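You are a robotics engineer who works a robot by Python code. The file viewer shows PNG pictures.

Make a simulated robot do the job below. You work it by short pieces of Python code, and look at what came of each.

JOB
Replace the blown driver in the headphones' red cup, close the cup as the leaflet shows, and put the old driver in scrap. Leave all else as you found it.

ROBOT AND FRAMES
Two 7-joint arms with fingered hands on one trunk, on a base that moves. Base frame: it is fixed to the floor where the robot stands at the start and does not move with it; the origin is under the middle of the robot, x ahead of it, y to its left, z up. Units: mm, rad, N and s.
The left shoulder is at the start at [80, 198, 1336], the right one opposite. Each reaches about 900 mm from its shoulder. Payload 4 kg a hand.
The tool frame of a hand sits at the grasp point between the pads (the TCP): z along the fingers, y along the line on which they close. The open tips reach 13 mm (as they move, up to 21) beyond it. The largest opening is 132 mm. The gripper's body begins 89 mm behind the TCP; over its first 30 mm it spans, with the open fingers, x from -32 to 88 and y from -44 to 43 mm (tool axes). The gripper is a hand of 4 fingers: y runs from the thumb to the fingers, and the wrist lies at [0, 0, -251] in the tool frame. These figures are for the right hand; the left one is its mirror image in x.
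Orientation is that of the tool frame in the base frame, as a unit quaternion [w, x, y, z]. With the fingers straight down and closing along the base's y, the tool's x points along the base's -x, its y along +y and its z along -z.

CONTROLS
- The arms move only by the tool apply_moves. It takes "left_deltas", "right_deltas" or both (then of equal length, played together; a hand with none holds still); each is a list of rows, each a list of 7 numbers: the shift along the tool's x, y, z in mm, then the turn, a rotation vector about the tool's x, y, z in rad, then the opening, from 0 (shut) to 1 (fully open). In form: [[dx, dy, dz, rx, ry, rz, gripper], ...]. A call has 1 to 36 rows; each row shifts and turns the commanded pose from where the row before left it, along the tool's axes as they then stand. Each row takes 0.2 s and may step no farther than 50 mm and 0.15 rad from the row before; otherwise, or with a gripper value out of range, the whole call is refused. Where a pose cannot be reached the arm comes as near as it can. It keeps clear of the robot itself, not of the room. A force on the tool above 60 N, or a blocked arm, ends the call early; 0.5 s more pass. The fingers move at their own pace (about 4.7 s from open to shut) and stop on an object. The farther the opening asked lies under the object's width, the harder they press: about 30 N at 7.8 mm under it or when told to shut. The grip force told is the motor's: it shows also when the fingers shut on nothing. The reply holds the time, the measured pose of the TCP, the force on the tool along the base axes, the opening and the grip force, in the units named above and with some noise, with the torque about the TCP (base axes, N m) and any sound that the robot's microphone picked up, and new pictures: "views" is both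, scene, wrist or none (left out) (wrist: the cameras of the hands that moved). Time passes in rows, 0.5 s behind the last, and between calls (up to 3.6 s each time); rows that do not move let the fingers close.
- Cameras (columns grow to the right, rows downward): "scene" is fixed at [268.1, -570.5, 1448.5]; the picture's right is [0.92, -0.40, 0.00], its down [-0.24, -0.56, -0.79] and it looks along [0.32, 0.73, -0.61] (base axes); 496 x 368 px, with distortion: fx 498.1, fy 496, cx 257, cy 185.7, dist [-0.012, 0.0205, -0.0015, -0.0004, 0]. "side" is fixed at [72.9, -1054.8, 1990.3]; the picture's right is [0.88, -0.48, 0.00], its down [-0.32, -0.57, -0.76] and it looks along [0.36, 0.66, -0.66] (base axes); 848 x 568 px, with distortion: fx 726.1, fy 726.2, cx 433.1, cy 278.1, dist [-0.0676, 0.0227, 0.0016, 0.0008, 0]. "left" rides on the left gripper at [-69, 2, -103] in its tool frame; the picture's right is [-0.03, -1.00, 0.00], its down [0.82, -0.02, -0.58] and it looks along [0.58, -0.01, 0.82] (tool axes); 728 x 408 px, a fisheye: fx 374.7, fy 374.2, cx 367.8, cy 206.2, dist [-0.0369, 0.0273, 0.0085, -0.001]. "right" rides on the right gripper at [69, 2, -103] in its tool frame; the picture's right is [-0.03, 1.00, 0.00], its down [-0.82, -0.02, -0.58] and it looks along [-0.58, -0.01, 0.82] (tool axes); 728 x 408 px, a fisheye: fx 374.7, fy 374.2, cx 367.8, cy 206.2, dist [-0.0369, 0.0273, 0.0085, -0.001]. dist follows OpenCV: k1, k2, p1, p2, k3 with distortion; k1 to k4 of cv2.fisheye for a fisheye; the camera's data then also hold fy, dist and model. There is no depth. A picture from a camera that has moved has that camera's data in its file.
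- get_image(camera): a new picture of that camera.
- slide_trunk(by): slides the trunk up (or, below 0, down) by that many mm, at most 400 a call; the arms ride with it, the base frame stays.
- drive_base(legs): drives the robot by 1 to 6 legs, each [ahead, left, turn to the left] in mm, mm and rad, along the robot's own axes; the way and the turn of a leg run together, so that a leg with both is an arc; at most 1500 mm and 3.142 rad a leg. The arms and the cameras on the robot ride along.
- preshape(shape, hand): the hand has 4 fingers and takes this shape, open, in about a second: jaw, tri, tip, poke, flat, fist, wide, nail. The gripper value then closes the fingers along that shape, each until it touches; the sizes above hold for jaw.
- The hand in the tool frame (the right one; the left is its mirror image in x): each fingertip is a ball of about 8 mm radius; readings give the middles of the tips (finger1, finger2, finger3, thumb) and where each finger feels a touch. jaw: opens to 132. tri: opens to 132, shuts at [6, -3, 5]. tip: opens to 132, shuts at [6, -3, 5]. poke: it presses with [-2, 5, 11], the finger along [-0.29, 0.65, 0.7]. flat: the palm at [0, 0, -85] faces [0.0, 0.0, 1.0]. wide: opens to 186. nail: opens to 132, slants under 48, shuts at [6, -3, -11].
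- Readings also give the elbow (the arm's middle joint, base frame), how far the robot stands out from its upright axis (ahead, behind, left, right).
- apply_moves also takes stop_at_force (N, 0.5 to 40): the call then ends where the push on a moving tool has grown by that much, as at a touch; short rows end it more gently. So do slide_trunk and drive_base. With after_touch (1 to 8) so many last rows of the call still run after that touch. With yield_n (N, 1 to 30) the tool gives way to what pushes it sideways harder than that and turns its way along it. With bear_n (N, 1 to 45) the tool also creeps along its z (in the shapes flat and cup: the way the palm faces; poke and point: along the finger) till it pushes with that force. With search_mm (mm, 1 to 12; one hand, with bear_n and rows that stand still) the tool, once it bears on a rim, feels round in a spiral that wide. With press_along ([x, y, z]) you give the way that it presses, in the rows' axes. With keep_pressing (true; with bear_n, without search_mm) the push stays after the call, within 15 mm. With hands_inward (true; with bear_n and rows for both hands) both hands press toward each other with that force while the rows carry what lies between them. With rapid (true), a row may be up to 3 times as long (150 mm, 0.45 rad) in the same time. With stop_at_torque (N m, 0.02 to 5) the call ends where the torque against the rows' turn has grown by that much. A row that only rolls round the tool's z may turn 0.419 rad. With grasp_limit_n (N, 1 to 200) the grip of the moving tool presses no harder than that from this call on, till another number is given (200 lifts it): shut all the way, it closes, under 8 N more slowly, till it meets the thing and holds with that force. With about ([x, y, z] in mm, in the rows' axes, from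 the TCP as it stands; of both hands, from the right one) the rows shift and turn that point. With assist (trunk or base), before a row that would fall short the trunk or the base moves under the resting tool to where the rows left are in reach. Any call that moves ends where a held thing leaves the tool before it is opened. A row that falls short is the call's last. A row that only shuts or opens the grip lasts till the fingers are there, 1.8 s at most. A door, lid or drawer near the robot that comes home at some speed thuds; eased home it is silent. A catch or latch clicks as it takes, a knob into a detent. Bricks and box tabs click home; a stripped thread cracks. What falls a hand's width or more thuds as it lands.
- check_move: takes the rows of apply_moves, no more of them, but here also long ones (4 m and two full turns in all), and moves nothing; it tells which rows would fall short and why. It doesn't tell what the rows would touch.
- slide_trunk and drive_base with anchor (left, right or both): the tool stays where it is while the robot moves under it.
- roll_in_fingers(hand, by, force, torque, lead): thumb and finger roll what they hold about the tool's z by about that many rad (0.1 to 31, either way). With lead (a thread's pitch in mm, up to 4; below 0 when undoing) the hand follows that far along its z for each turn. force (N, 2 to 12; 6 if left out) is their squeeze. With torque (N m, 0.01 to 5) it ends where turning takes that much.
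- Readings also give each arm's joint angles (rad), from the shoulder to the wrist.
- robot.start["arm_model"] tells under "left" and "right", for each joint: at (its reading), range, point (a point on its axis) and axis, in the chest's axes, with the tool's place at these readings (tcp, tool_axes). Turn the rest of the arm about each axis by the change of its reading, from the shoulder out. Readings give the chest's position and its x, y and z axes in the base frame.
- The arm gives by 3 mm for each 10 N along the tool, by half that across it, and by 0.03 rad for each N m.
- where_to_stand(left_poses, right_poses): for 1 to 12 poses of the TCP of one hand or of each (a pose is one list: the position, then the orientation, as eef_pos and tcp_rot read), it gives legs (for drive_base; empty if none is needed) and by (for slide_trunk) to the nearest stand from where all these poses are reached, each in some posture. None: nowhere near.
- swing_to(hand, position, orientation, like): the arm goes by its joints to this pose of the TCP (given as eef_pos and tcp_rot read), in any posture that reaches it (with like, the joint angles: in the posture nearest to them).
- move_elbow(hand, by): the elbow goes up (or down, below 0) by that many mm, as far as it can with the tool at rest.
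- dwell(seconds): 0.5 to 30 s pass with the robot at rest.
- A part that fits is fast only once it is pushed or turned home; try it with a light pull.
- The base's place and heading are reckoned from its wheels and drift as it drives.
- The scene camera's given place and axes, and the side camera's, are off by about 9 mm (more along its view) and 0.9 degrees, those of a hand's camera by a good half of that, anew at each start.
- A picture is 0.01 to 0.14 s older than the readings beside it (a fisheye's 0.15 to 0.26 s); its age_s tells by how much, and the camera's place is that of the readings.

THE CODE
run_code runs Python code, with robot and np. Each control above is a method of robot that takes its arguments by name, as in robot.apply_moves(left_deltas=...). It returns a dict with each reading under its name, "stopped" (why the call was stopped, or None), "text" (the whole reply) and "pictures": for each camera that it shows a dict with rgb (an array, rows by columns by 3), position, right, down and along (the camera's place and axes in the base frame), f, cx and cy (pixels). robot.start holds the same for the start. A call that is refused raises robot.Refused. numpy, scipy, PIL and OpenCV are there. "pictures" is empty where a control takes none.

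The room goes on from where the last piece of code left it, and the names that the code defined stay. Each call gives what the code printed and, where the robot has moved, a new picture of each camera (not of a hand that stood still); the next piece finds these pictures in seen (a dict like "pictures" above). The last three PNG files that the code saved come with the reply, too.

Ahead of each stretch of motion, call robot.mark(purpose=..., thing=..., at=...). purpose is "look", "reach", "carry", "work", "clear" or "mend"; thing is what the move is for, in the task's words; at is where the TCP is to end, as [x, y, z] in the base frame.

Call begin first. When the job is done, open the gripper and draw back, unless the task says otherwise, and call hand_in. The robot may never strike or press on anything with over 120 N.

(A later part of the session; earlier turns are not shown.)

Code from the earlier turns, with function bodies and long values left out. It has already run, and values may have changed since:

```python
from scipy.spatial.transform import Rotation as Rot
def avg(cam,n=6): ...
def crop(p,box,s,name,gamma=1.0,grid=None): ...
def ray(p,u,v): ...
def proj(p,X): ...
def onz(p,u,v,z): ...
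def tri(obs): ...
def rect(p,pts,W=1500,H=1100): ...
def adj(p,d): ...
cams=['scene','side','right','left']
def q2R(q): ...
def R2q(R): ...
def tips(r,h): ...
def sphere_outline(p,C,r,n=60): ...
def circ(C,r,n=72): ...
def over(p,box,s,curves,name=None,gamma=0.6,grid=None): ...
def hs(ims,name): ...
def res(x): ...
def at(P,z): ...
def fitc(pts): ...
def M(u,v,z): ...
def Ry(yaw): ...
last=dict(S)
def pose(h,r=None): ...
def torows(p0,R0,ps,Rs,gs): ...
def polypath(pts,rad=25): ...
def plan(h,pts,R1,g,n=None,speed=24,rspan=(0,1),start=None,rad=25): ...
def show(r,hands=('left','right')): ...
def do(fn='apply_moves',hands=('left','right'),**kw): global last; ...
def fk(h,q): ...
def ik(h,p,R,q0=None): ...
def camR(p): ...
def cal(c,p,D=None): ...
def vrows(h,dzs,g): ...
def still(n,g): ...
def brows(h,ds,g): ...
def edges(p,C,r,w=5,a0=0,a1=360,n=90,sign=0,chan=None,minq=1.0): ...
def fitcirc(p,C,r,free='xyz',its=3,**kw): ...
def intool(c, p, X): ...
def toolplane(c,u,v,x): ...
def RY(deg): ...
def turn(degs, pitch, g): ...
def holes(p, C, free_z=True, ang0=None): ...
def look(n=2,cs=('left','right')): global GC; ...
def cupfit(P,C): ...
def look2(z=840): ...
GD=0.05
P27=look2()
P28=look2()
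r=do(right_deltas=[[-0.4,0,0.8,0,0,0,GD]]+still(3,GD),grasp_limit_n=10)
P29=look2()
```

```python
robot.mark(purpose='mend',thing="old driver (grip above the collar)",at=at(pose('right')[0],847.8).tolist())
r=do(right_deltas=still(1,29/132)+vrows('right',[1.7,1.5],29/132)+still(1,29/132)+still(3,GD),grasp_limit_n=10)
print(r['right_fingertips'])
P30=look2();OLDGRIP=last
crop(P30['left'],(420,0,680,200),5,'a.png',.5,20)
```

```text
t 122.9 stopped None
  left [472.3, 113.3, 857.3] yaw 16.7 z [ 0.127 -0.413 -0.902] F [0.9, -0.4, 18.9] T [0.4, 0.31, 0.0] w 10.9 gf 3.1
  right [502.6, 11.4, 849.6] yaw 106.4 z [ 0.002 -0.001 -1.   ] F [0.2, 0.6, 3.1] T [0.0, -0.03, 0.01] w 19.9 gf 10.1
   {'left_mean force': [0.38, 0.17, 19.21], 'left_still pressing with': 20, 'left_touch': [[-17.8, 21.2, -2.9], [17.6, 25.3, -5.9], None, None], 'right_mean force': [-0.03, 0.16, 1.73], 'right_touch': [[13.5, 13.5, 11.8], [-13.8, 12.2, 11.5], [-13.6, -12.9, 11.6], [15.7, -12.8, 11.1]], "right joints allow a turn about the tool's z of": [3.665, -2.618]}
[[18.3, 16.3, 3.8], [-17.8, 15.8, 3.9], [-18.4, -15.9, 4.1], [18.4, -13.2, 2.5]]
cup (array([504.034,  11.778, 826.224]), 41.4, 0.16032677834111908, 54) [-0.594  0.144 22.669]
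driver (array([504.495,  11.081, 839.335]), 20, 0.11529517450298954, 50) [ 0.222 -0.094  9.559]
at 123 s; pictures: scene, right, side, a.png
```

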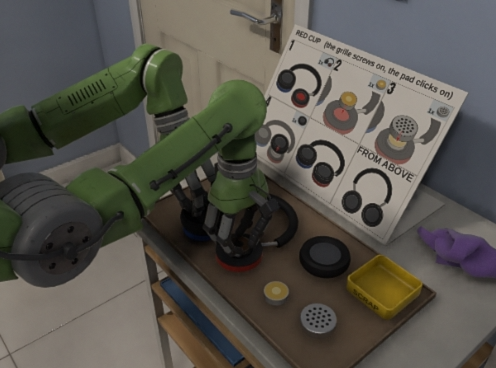

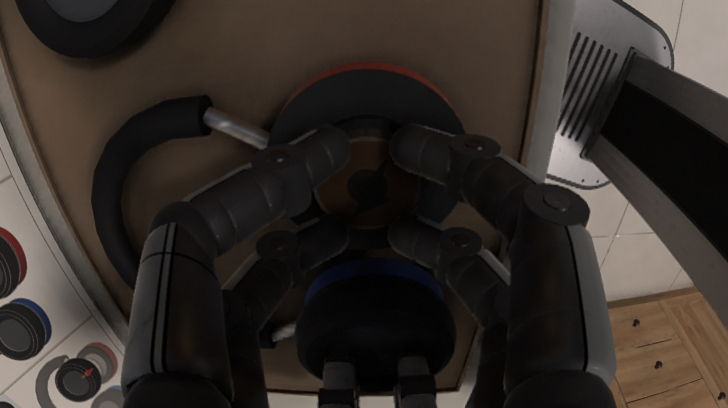

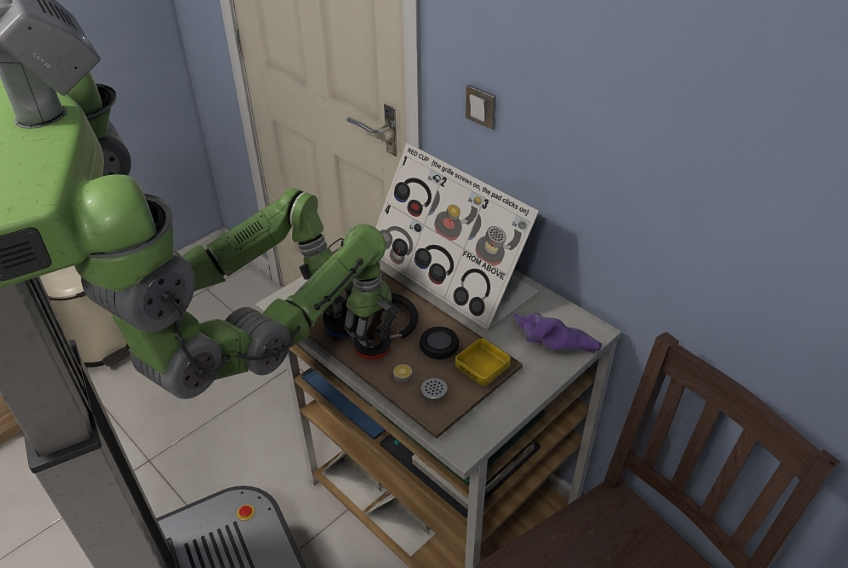

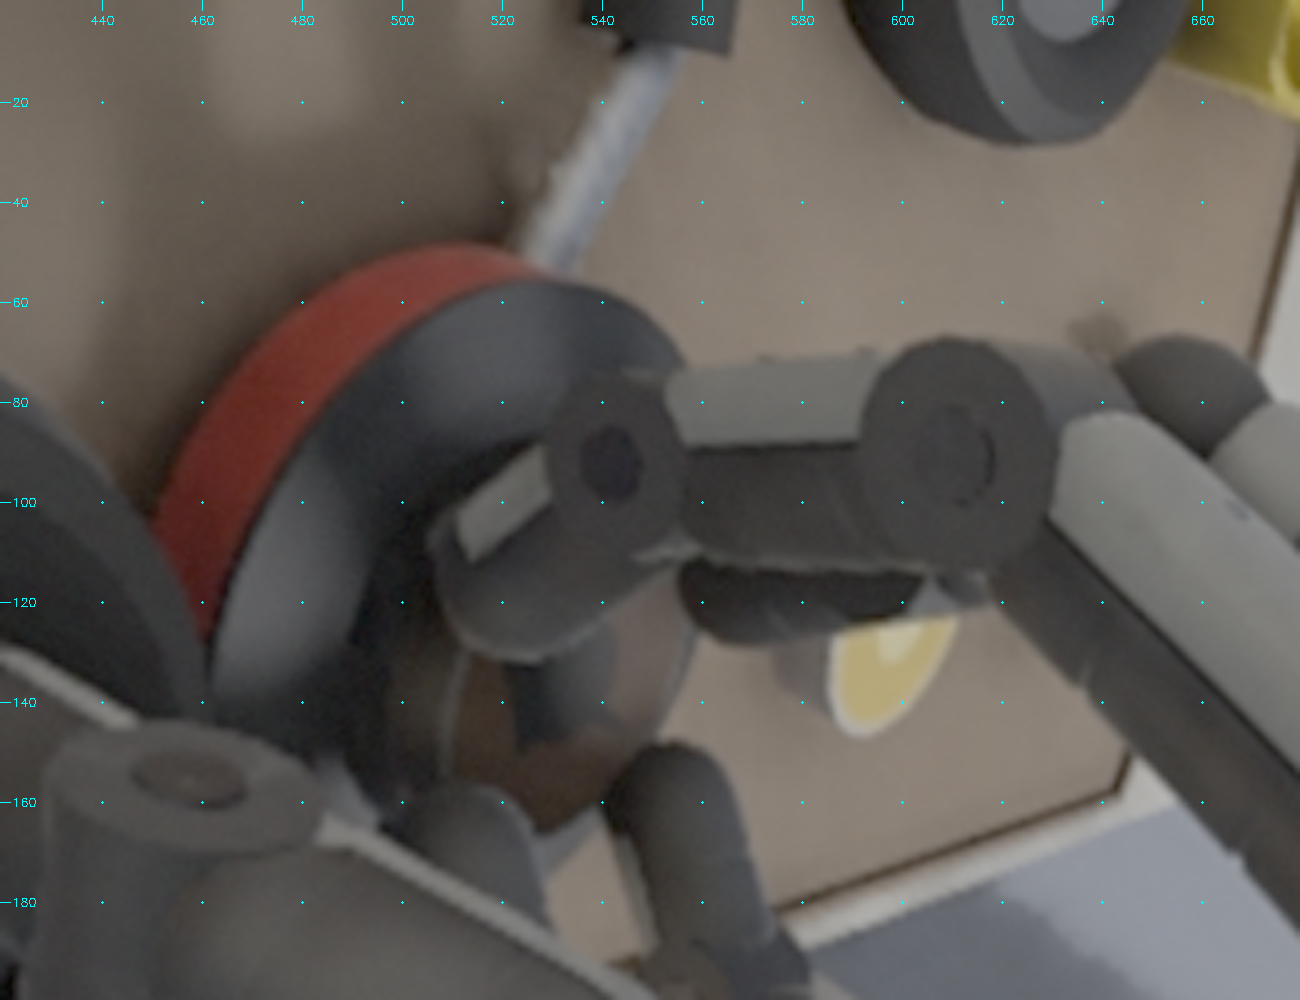

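```python
robot.mark(purpose='carry',thing="old driver",at=(pose('right')[0]+[0,0,9]).tolist())
r=do(right_deltas=vrows('right',[1,1,1.5,1.5,2,2],GD))
print(r['right_fingertips'])
P31=look2(848)
crop(P31['left'],(420,0,680,200),5,'a.png',.5,20)
crop(P31['right'],(250,50,490,270),4,'b.png',.5,20)
```

```text
t 124.9 stopped None
  left [472.3, 113.3, 857.3] yaw 16.7 z [ 0.127 -0.413 -0.902] F [0.4, -0.4, 19.1] T [0.4, 0.35, -0.05] w 10.8 gf 3.5
  right [503.2, 11.1, 858.0] yaw 106.4 z [-0.001 -0.004 -1.   ] F [-0.1, 0.6, -0.8] T [-0.03, -0.01, 0.0] w 19.5 gf 10.4
   {'left_still pressing with': 20, 'left_touch': [[-18.4, 21.7, -2.9], [17.4, 26.2, -4.8], None, None], 'right_touch': [[13.6, 13.5, 12.0], [-14.0, 11.9, 11.6], [-13.7, -13.5, 13.0], [14.7, -13.7, 12.7]], "right joints allow a turn about the tool's z of": [3.665, -2.443]}
[[18.1, 14.8, 3.6], [-17.7, 14.3, 3.1], [-18.4, -15.9, 4.1], [18.4, -13.2, 2.5]]
cup (array([503.974,  12.352, 825.633]), 41.4, 0.14199218635236122, 62) [-0.882 -0.056 31.07 ]
driver (array([504.811,  10.253, 847.606]), 20, 0.15478320403898138, 45) [ 1.425 -0.208  9.104]
at 125 s; pictures: scene, right, side, a.png, b.png
```

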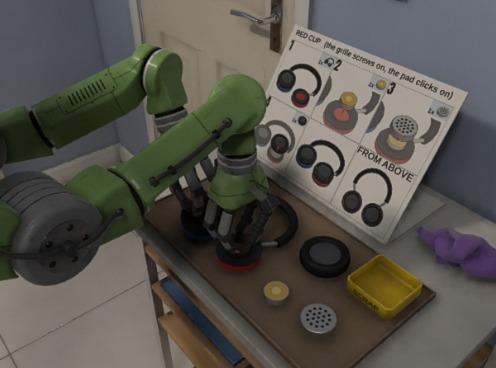

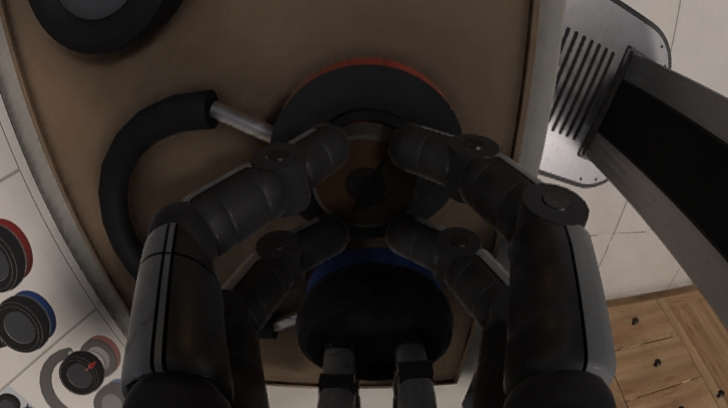

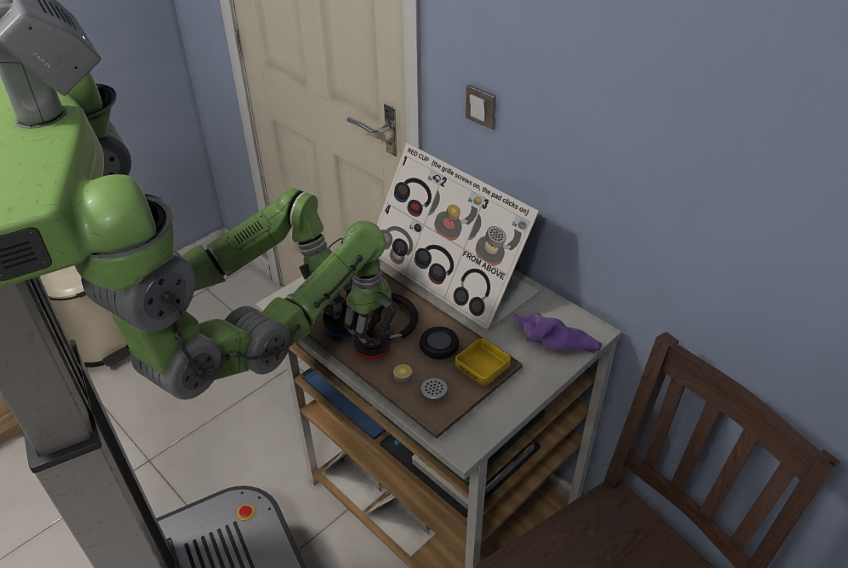

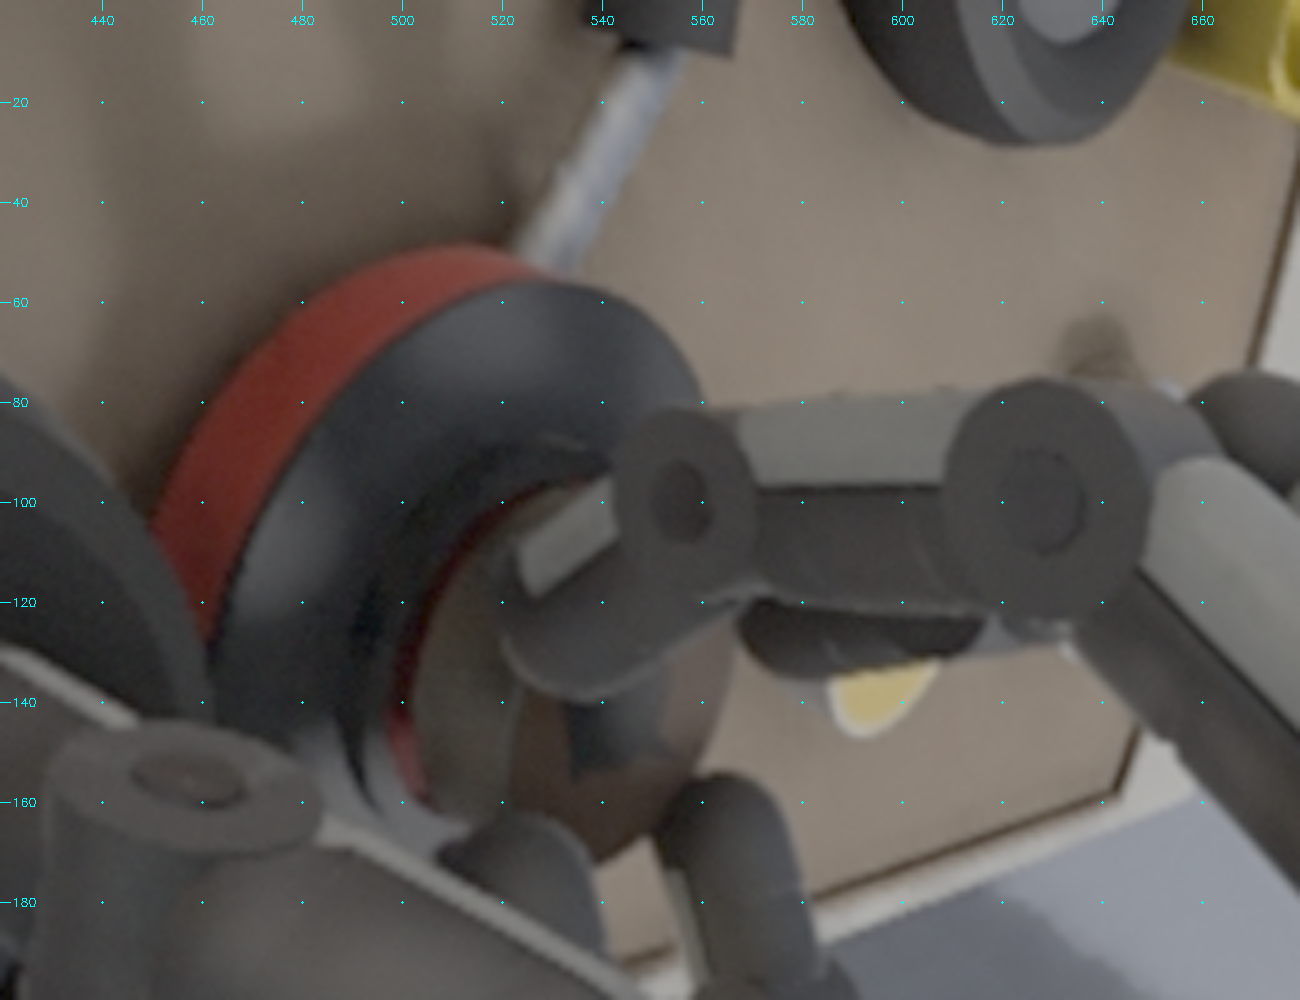

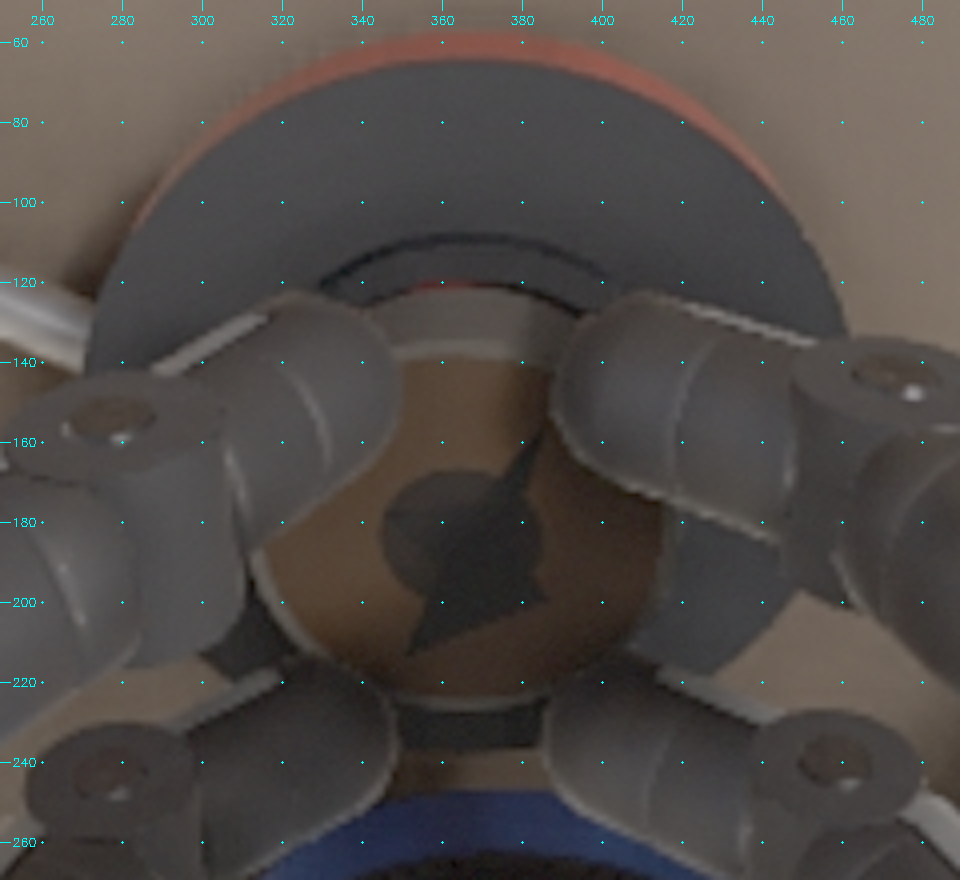

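```python
TRAY=np.array([689.,-156,0])
robot.mark(purpose='carry',thing="old driver (to scrap)",at=at(TRAY,833).tolist())
p=pose('right')[0]
rows=plan('right',[at(p,888),at(TRAY,888),at(TRAY,842)],RY(90),GD,n=22,rad=22)
t=robot.check_move(right_deltas=rows)['text'];print(t)
r=do(right_deltas=rows)
if not r['stopped']:
    r=do(right_deltas=vrows('right',[-2]*8,GD),stop_at_force=2)
P32={c:cal(c,avg(c,3)) for c in cams}
crop(P32['left'],(420,0,680,200),5,'a.png',.5,20)
```

```text
right hand would fall short: row 19, 20 (row 19: the arm is stretched; short by 12.0 mm and 0.0 rad; the last pose is in reach with the trunk moved by -50.0 mm; with assist the robot looks for a place from which the rows are in reach)
right fingertips at the last pose, as now bent (base frame): [[679.0, -178.0, 836.0], [670.0, -143.0, 837.0], [698.0, -135.0, 836.0], [706.0, -171.0, 837.0]]
t 129.7 stopped None
  left [471.3, 113.7, 857.1] yaw 16.7 z [ 0.127 -0.413 -0.902] F [0.2, 1.0, 19.3] T [0.39, 0.34, 0.05] w 11.3 gf 3.4
  right [687.5, -157.4, 868.1] yaw 106.3 z [-0.002  0.004 -1.   ] F [0.1, 0.4, 0.0] T [-0.02, 0.02, 0.03] w 19.6 gf 10.1
   {'left_still pressing with': 20, 'left_touch': [[-18.2, 21.3, -2.3], [18.3, 26.2, -6.2], None, None], 'right_touch': [[13.8, 13.2, 11.9], [-13.8, 12.7, 12.3], [-14.0, -13.3, 13.3], [14.9, -14.0, 11.6]], 'right hand out of reach, approached as far as the arm can': 'row 19 (row 19: the arm is stretched; short by 13.0 mm and 0.0 rad)', "right joints allow a turn about the tool's z of": [3.665, -2.269]}
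t 131.1 stopped None
  left [471.3, 113.7, 857.1] yaw 16.7 z [ 0.127 -0.413 -0.902] F [0.3, -0.8, 18.6] T [0.39, 0.3, 0.0] w 11.2 gf 2.5
  right [684.6, -157.3, 860.1] yaw 105.9 z [-0.002  0.011 -1.   ] F [0.4, -0.1, -0.2] T [0.02, 0.01, 0.04] w 19.6 gf 10.1
   {'left_still pressing with': 20, 'left_touch': [[-18.0, 21.6, -3.4], [18.2, 26.6, -5.4], None, None], 'right_touch': [[14.0, 13.8, 12.3], [-13.7, 12.0, 11.5], [-13.3, -14.4, 13.8], [14.8, -13.9, 11.9]], 'right hand out of reach, approached as far as the arm can': 'row 5 (row 5: the arm is stretched; short by 4.0 mm and 0.0 rad)', "right joints allow a turn about the tool's z of": [3.665, -2.269]}
at 132 s; pictures: scene, right, side, a.png
```

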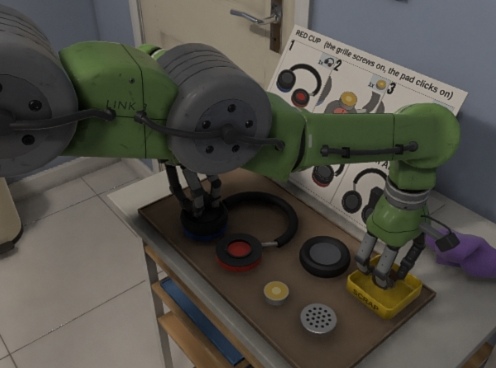

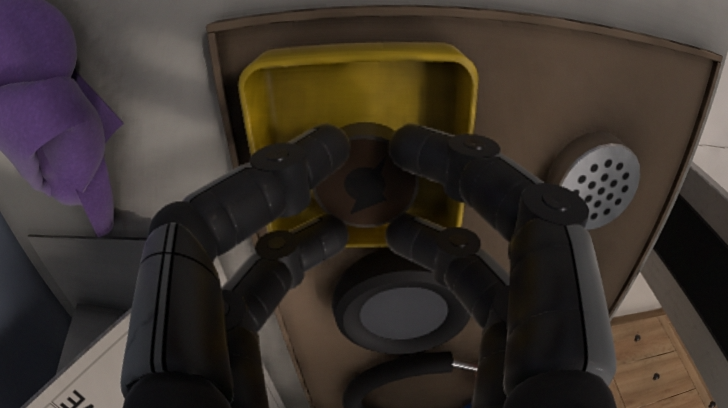

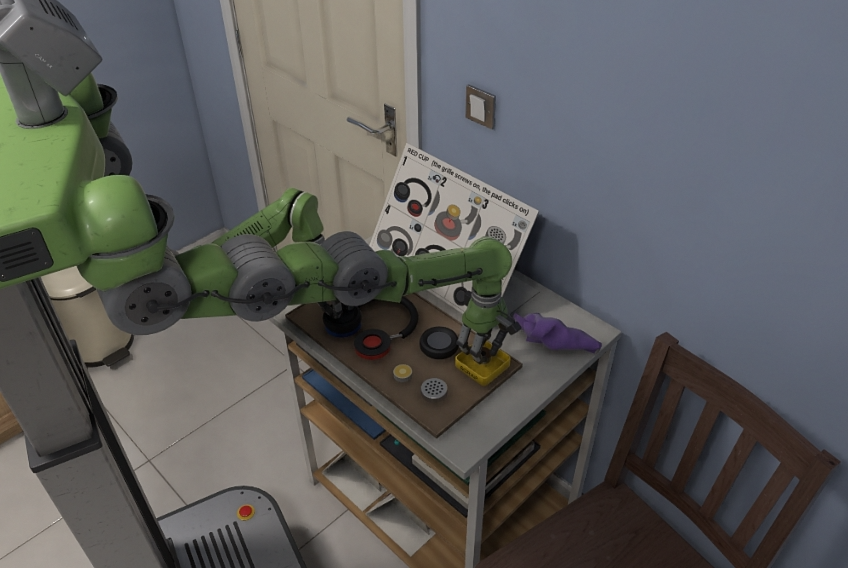

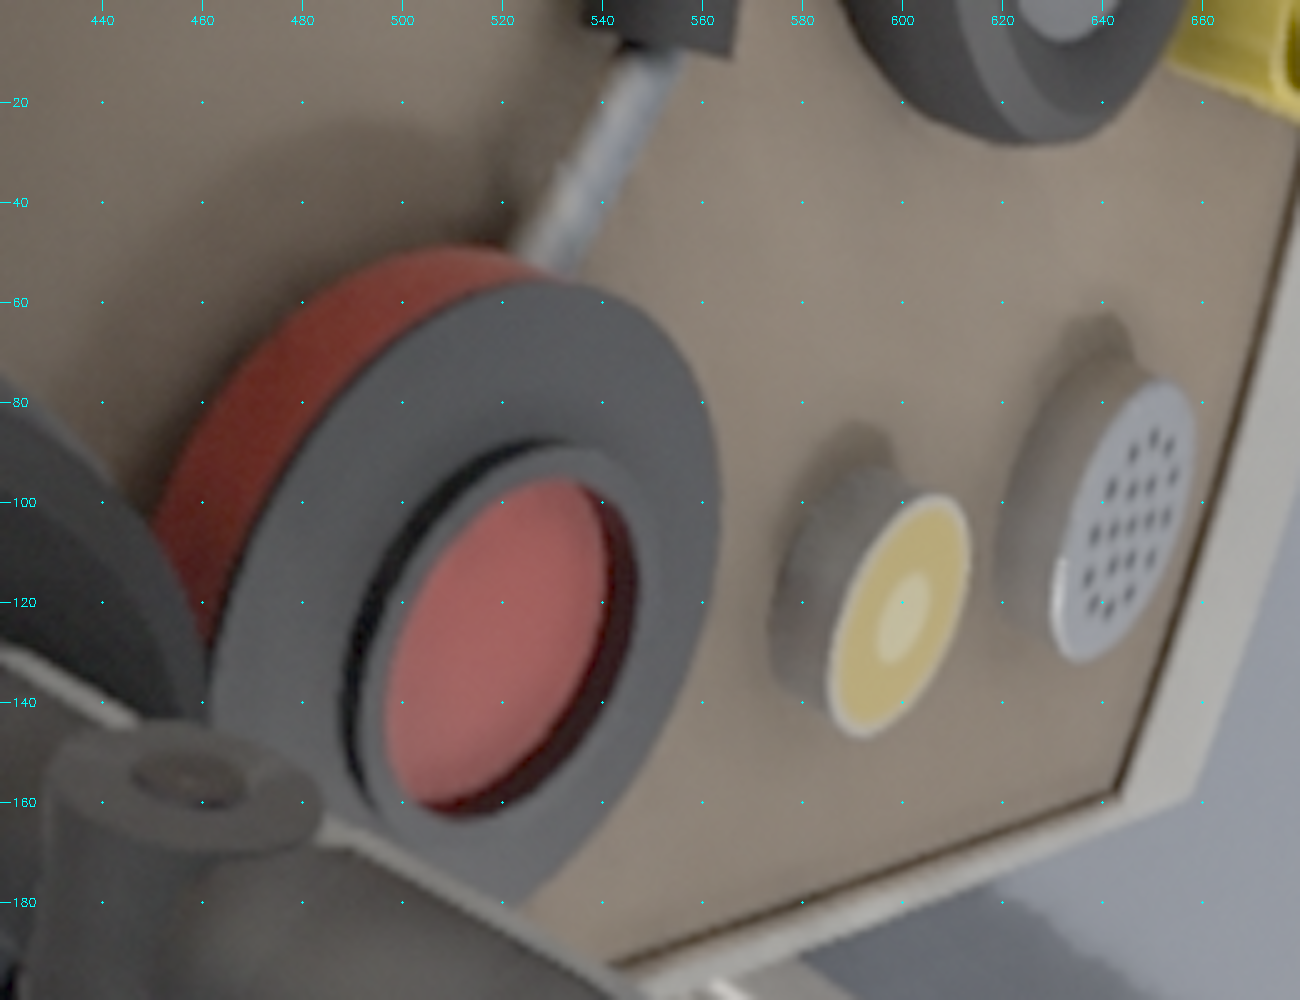

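```python
Rlean=Rot.from_rotvec([0,-np.radians(7),0]).as_matrix()@RY(90)
tg=np.array([678.,-158,843])
rows=plan('right',[tg],Rlean,GD,n=5)
t=robot.check_move(right_deltas=rows+torows(tg,Rlean,[tg-[0,0,16]],[Rlean],[GD]))['text'];print(t)
if t.startswith('every'):
    robot.mark(purpose='carry',thing="old driver (to scrap)",at=at(tg,835).tolist())
    r=do(right_deltas=rows,hands=['right'])
    r=do(right_deltas=vrows('right',[-2]*8,GD),stop_at_force=2,hands=['right'])
```

```text
every row is in reach
right fingertips at the last pose, as now bent (base frame): [[669.0, -179.0, 823.0], [659.0, -144.0, 823.0], [688.0, -135.0, 825.0], [696.0, -172.0, 827.0]]
t 135.3 stopped None
  right [677.3, -158.6, 844.1] yaw 106.2 z [ 0.122 -0.004 -0.993] F [0.4, -0.3, -0.3] T [-0.01, -0.01, 0.05] w 19.6 gf 10.0
   {'left_still pressing with': 20, 'left_touch': [[-18.5, 20.6, -2.9], [18.2, 26.2, -4.9], None, None], 'right_touch': [[13.8, 12.9, 12.7], [-14.3, 12.0, 12.7], [-13.9, -13.7, 12.1], [14.8, -13.8, 11.2]], "right joints allow a turn about the tool's z of": [3.665, -2.269]}
t 136.7 stopped stopped in row 5 (right hand): the force on the tool changed by as much as was asked; the commanded pose now lies on the row's line, as far along as the tool got
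  right [677.8, -157.8, 839.4] yaw 106.2 z [ 0.121 -0.005 -0.993] F [0.2, -0.2, -0.6] T [0.02, 0.01, -0.02] w 19.6 gf 10.3
   {'left_still pressing with': 20, 'left_touch': [[-18.0, 21.6, -2.5], [17.5, 25.7, -4.7], None, None], 'right_touch': [[13.7, 12.9, 12.5], [-13.8, 12.4, 11.9], [-14.4, -13.6, 13.0], [15.5, -13.6, 12.4]], "right joints allow a turn about the tool's z of": [3.665, -2.269], 'stopped in row 5 (right hand)': "the force on the tool changed by as much as was asked; the commanded pose now lies on the row's line, as far along as the tool got"}
at 137 s; pictures: scene, right, side
```

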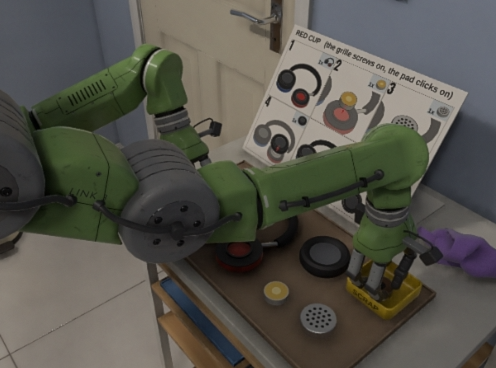

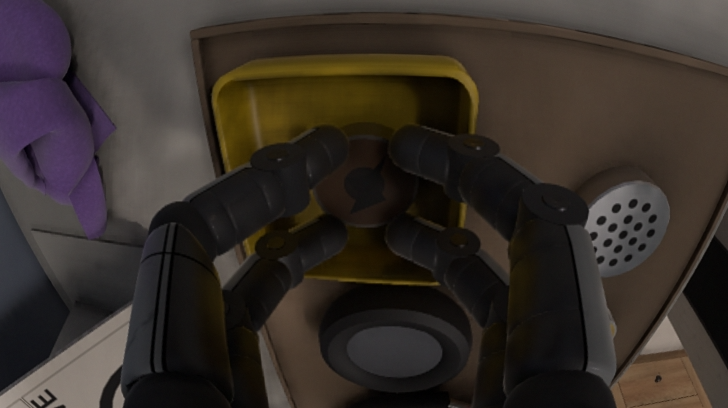

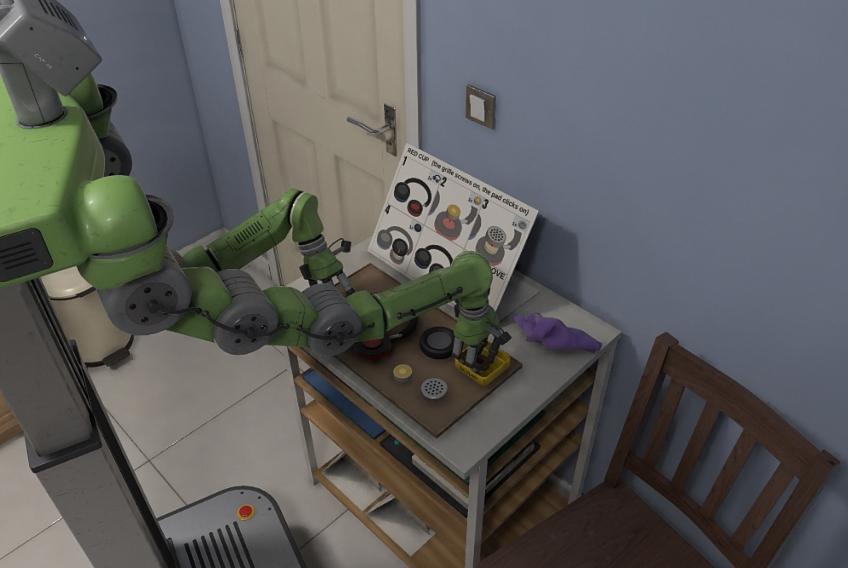

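```python
robot.mark(purpose='clear',thing="old driver",at=pose('right')[0].tolist())
r=do(right_deltas=still(2,26/132),hands=['right'])
NEW=np.array([524.4,-95.2,0])
robot.mark(purpose='reach',thing="new driver",at=at(NEW,848).tolist())
p=pose('right')[0]
rows=plan('right',[at(p,878),at(NEW,878),at(NEW,848)],RY(90),26/132,n=15,rad=22,rspan=(0.2,0.8))
for i,row in enumerate(rows):
    if i>=4: row[6]=38/132
t=robot.check_move(right_deltas=rows)['text'];print(t)
assert t.startswith('every')
r=do(right_deltas=rows)
P33={c:cal(c,avg(c,3)) for c in cams}
f=fitcirc(P33['right'],at(NEW,822.4),20,sign=-1,w=8);it=intool('right',P33['right'],f[0]);print(f,it)
hs([crop(P33['scene'],(330,240,440,330),6,None,.6),over(P33['right'],(290,90,450,230),4,[circ(f[0],20)])],'a.png')
# pocket, from the left camera
for r_,z_,sg,ch in [(20.5,831,-1,[1,-1,0])]:
    print(fitcirc(P32['left'],np.array([503,12.5,831.]),r_,free='xyr',sign=sg,chan=ch,w=4))
print(fitcirc(P32['left'],np.array([502,12,828.]),41.4,free='xyz',sign=1,chan=[1,-0.7,0],a0=-120,a1=100,w=8))
over(P32['left'],(440,40,580,190),7,[circ([503.3,13,831.3],20.8),circ([503.3,13,831.3],24),circ([503.3,13,825],20.8)],'b.png')
```

```text
t 138.1 stopped None
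  right [677.0, -158.3, 839.0] yaw 106.2 z [ 0.121 -0.005 -0.993] F [2.0, 1.1, 2.0] T [0.01, 0.07, 0.03] w 26.4 gf 0.1
   {'left_mean force': [0.03, 0.06, 19.15], 'left_still pressing with': 20, 'left_touch': [[-17.6, 21.3, -2.0], [18.1, 26.2, -5.5], None, None], 'right_mean force': [0.45, 0.03, 1.06], 'right_touch': [None, [-18.3, 38.0, -1.1], None, None], "right joints allow a turn about the tool's z of": [3.665, -2.269]}
every row is in reach
right fingertips at the last pose, as now bent (base frame): [[509.0, -118.0, 842.0], [499.0, -83.0, 843.0], [540.0, -71.0, 843.0], [550.0, -106.0, 843.0]]
t 141.4 stopped None
  left [471.2, 113.7, 857.1] yaw 16.7 z [ 0.127 -0.413 -0.902] F [0.7, 0.2, 19.8] T [0.37, 0.33, 0.01] w 11.2 gf 2.7
  right [526.7, -94.3, 848.3] yaw 106.4 z [ 0.003  0.    -1.   ] F [0.0, 0.7, 0.4] T [0.02, 0.0, -0.02] w 37.7 gf 0.0
   {'left_still pressing with': 20, 'left_touch': [[-18.0, 20.3, -2.8], [18.1, 25.4, -5.3], None, None], "right joints allow a turn about the tool's z of": [3.84, -2.094]}
(array([525.519, -94.294, 821.986]), 20, 0.09200680905654224, 85) [ 0.403  1.594 27.042]
(array([502.369,   9.346, 831.   ]), np.float64(20.338108236715847), 0.17397079020991768, 70)
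(array([502.26 ,  14.254, 830.267]), 41.4, 0.20057496083895998, 90)
at 142 s; pictures: scene, right, side, a.png, b.png
```

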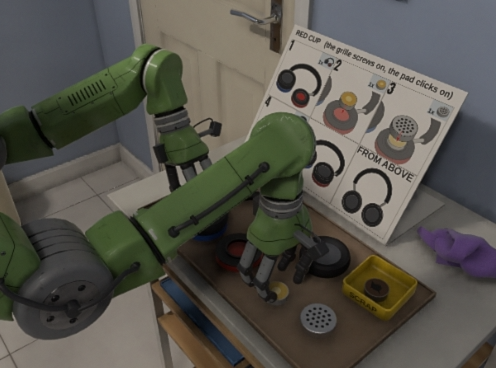

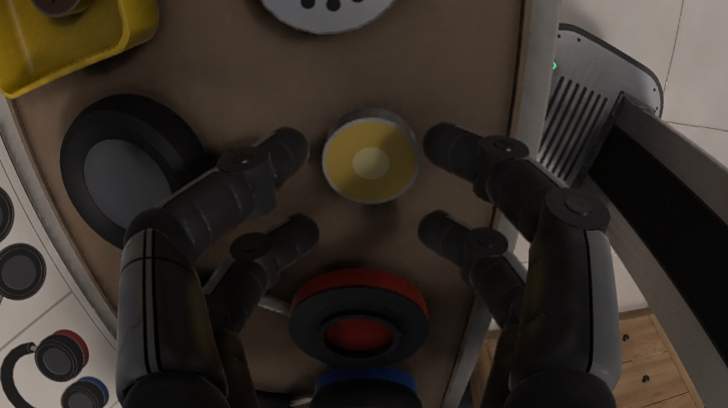

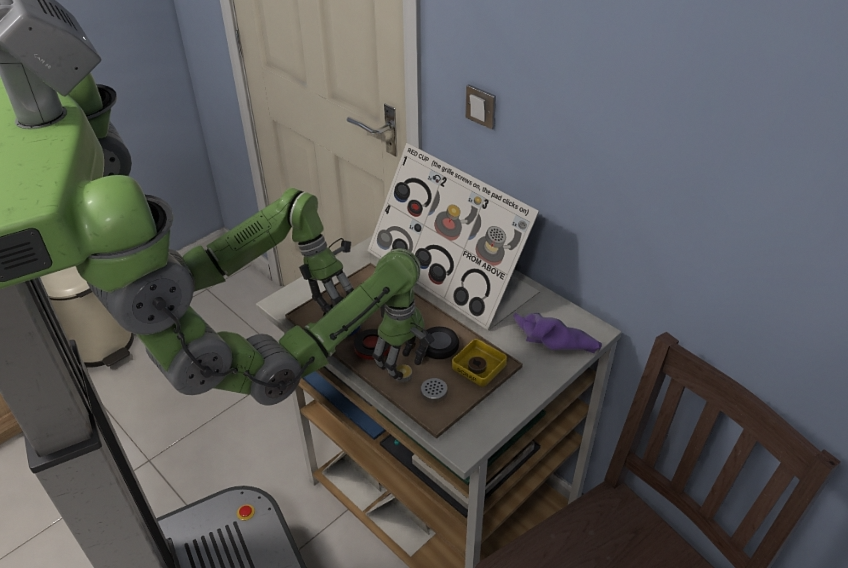

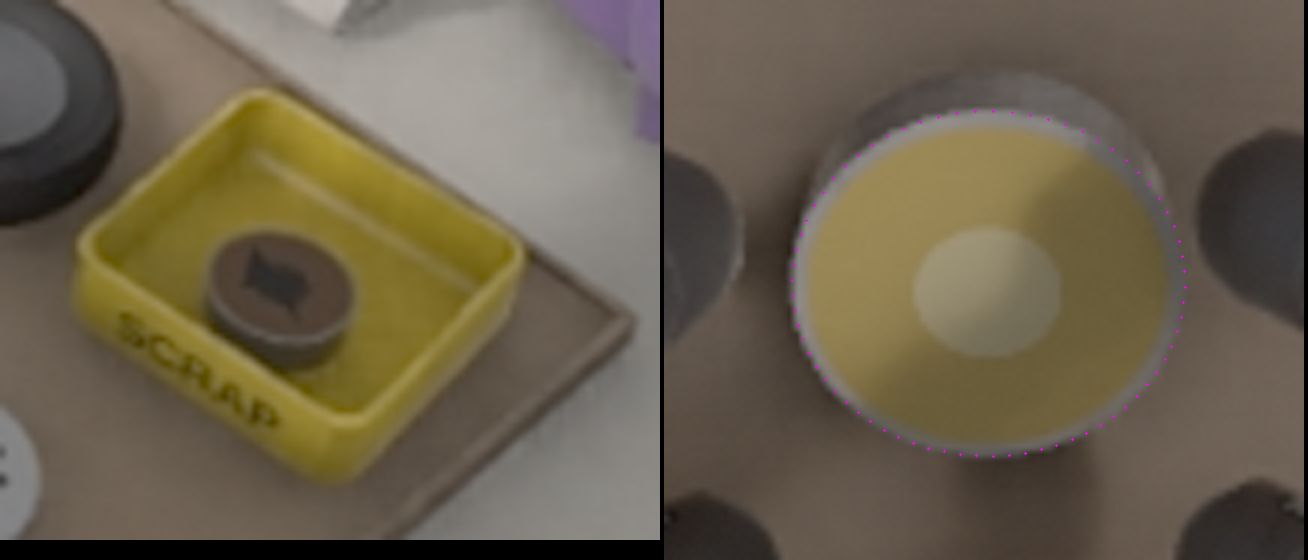

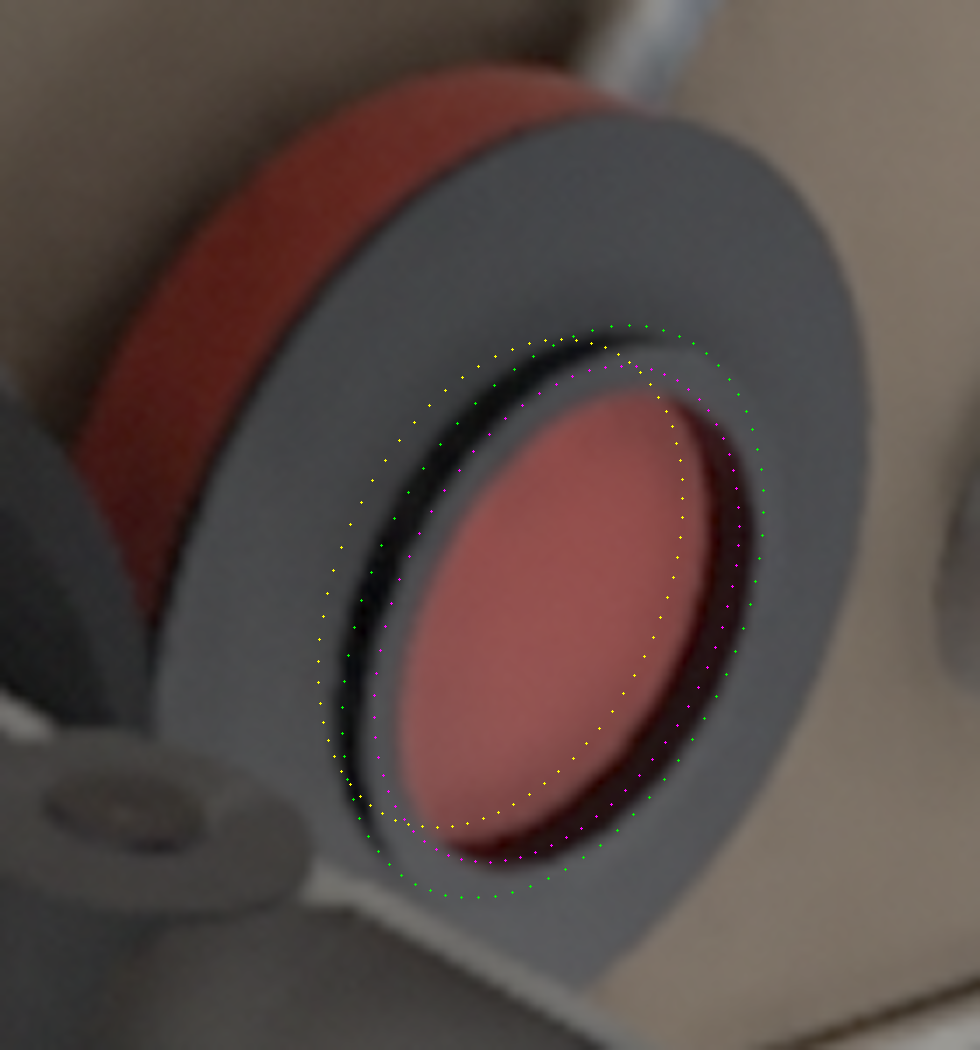

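```python
p,R=pose('right');tg=p+R@[it[0],it[1],it[2]-7.7]
robot.mark(purpose='reach',thing="new driver",at=tg.tolist())
r=do(right_deltas=plan('right',[at(tg,840),tg],None,38/132,n=5),hands=['right'])
P34={c:cal(c,avg(c,2)) for c in ['right']}
f=fitcirc(P34['right'],at(NEW,822.4),20,sign=-1,w=8);it=intool('right',P34['right'],f[0]);print(f,it)
d=it-[0,0,7.5]
r=do(right_deltas=[[*map(float,d*0.8),0,0,0,GD]]+still(4,GD),grasp_limit_n=10,hands=['right'])
print(r['right_fingertips'])
P35={c:cal(c,avg(c,3)) for c in ['right','left']}
f=fitcirc(P35['right'],at(NEW,822.4),20,sign=-1,w=8);it=intool('right',P35['right'],f[0]);print(f,it)
over(P35['right'],(270,90,470,270),5,[circ(f[0],20)],'a.png')
```

```text
t 143.4 stopped None
  right [524.4, -95.0, 828.1] yaw 106.3 z [ 0.005 -0.004 -1.   ] F [0.1, -0.5, -0.3] T [0.0, -0.01, 0.03] w 37.7 gf 0.1
   {'left_still pressing with': 20, 'left_touch': [[-18.3, 20.7, -2.8], [18.5, 26.3, -5.3], None, None], "right joints allow a turn about the tool's z of": [3.84, -2.094]}
(array([525.619, -93.903, 822.114]), 20, 0.08255650546860949, 90) [-0.465 -0.056  7.767]
t 145.4 stopped None
  right [523.7, -95.1, 831.0] yaw 106.3 z [ 0.008 -0.003 -1.   ] F [-0.8, -0.7, 3.4] T [-0.02, -0.07, -0.02] w 21.2 gf 9.9
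   {'left_mean force': [0.46, -0.06, 19.36], 'left_still pressing with': 20, 'left_touch': [[-17.6, 21.4, -3.2], [18.3, 26.1, -5.2], None, None], 'right_mean force': [-1.02, -0.24, 3.53], 'right_touch': [[14.0, 12.8, 11.2], [-14.2, 13.3, 10.8], [-14.2, -14.5, 11.3], [15.0, -12.5, 10.9]], "right joints allow a turn about the tool's z of": [3.84, -2.094]}
[[17.9, 14.9, 3.9], [-18.4, 15.3, 3.4], [-18.0, -17.4, 3.7], [19.4, -13.7, 3.0]]
(array([526.776, -93.813, 821.93 ]), 20, 0.23669361313763915, 42) [ 0.066 -0.883  8.455]
at 146 s; pictures: scene, right, side, a.png
```

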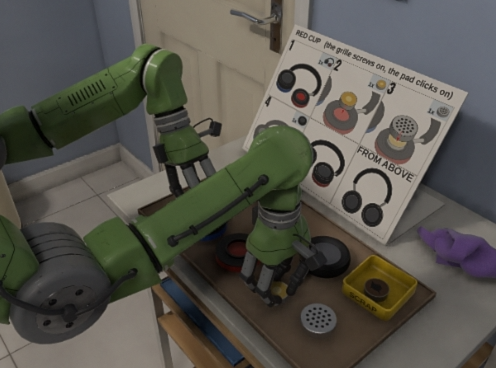

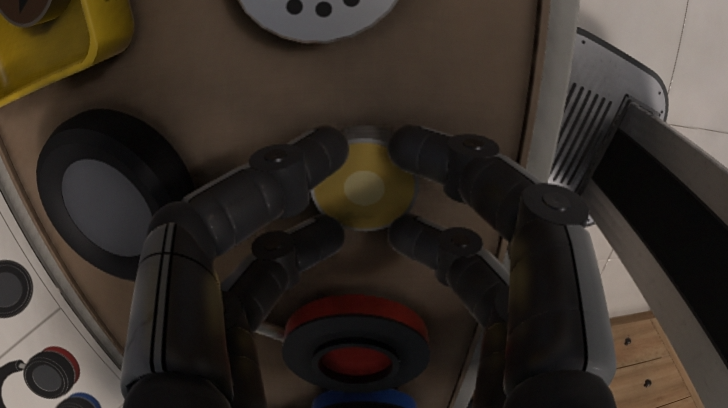

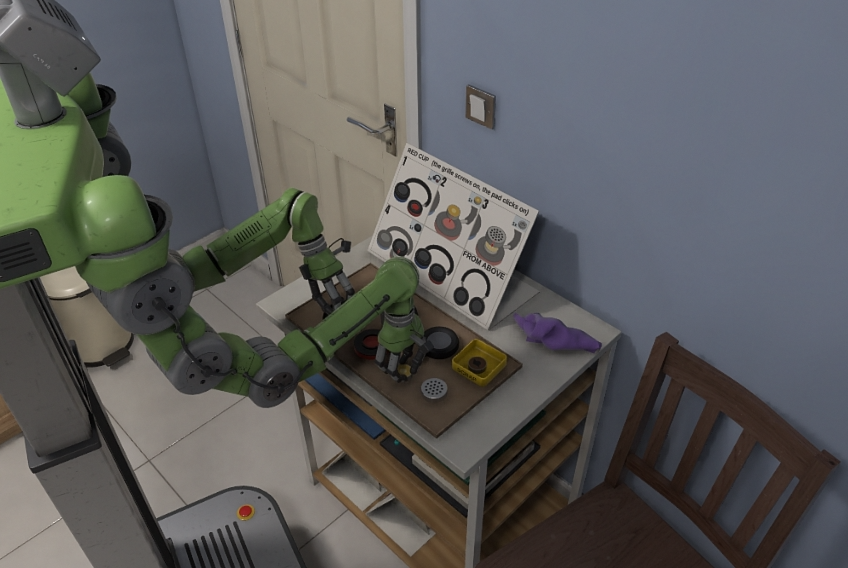

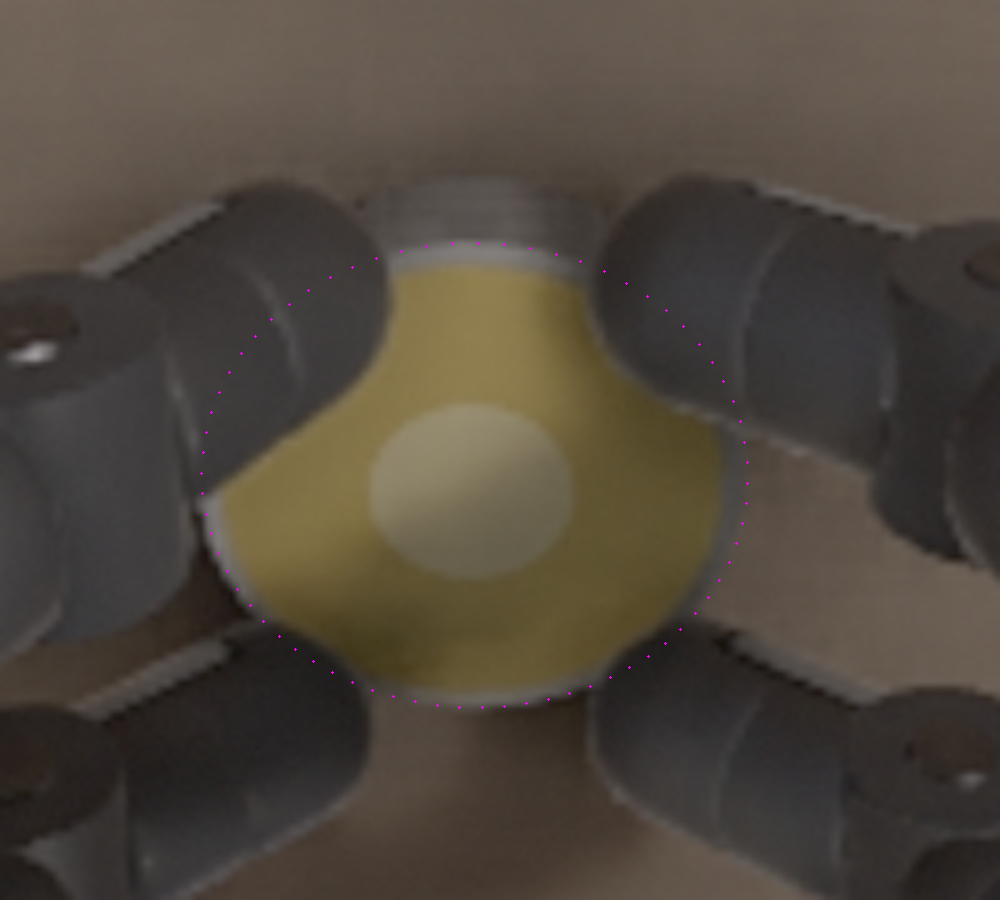

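```python
CUP=np.array([502.6,11.3,0])
robot.mark(purpose='carry',thing="new driver",at=at(CUP,848).tolist())
p=pose('right')[0]
r=do(right_deltas=plan('right',[at(p,876),at(CUP,876),at(CUP,861)],RY(90),GD,n=16,rad=14),hands=['right'])
def look3():
    P={c:cal(c,avg(c,3)) for c in ('left','right')};p=pose('right')[0]
    fc=fitcirc(P['right'],at(CUP,827),41.2,free='xyz',sign=1,chan=[1,0,0],w=8);ic=intool('right',P['right'],fc[0]);print('cup',fc,ic)
    f=fitcirc(P['right'],p+[1.5,0,-9],18.3,sign=-1,chan=[1,0,-1],w=8);idr=intool('right',P['right'],f[0]);print('gold',f,idr)
    f=fitcirc(P['right'],p+[1.5,0,-9],7.3,free='xyr',sign=-1,chan=[0,0,1],w=8);print('dome',f,intool('right',P['right'],f[0]))
    return P
P36=look3()
for P in (P34,P35):
    for r_,kw in [(18.3,dict(chan=[1,0,-1])),(7.3,dict(chan=[0,0,1]))]:
        f=fitcirc(P['right'],np.array([525.6,-93.9,822.1]),r_,free='xyr',sign=-1,w=8,**kw);print(f,intool('right',P['right'],f[0]))
hs([crop(P31['right'],(260,50,480,270),3.5,None,.5,20),crop(P36['right'],(260,50,480,270),3.5,None,.5,20)],'a.png')
hs([crop(P['left'],(430,30,630,200),4,None,.5,20) for P in (P31,P36)],'b.png')
```

```text
t 149.2 stopped None
  right [501.6, 12.8, 859.0] yaw 106.4 z [-0.003  0.002 -1.   ] F [0.1, 0.8, -1.4] T [-0.02, -0.03, -0.02] w 20.9 gf 6.7
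   {'left_still pressing with': 20, 'left_touch': [[-18.0, 20.8, -3.6], [17.7, 25.1, -5.6], None, None], 'right_touch': [[13.8, 12.6, 11.8], [-14.1, 11.3, 11.4], [-14.4, -15.2, 12.1], [14.9, -15.1, 11.8]], "right joints allow a turn about the tool's z of": [3.665, -2.443]}
cup (array([505.078,  10.711, 827.502]), 41.2, 0.14942401191780164, 59) [ 0.551 -1.192 32.308]
gold (array([505.713,  10.205, 851.643]), 18.3, 0.10520833089395332, 62) [ 1.106 -1.606  8.163]
dome (array([505.55 ,  11.122, 850.   ]), np.float64(7.473600402422948), 0.07683731945971672, 90) [ 0.187 -1.711  9.81 ]
(array([525.629, -93.716, 822.1  ]), np.float64(18.47778071333621), 0.07371144129439955, 90) [-0.641 -0.117  7.781]
(array([525.557, -93.78 , 822.1  ]), np.float64(7.480121489477044), 0.07566054163000402, 90) [-0.601 -0.03   7.781]
(array([526.982, -93.659, 822.1  ]), np.float64(18.400045539713794), 0.10779154988210848, 65) [-0.023 -1.125  8.286]
(array([526.983, -93.725, 822.1  ]), np.float64(7.454741920008795), 0.06648619763003838, 90) [ 0.04  -1.108  8.286]
at 150 s; pictures: scene, right, side, a.png, b.png
```

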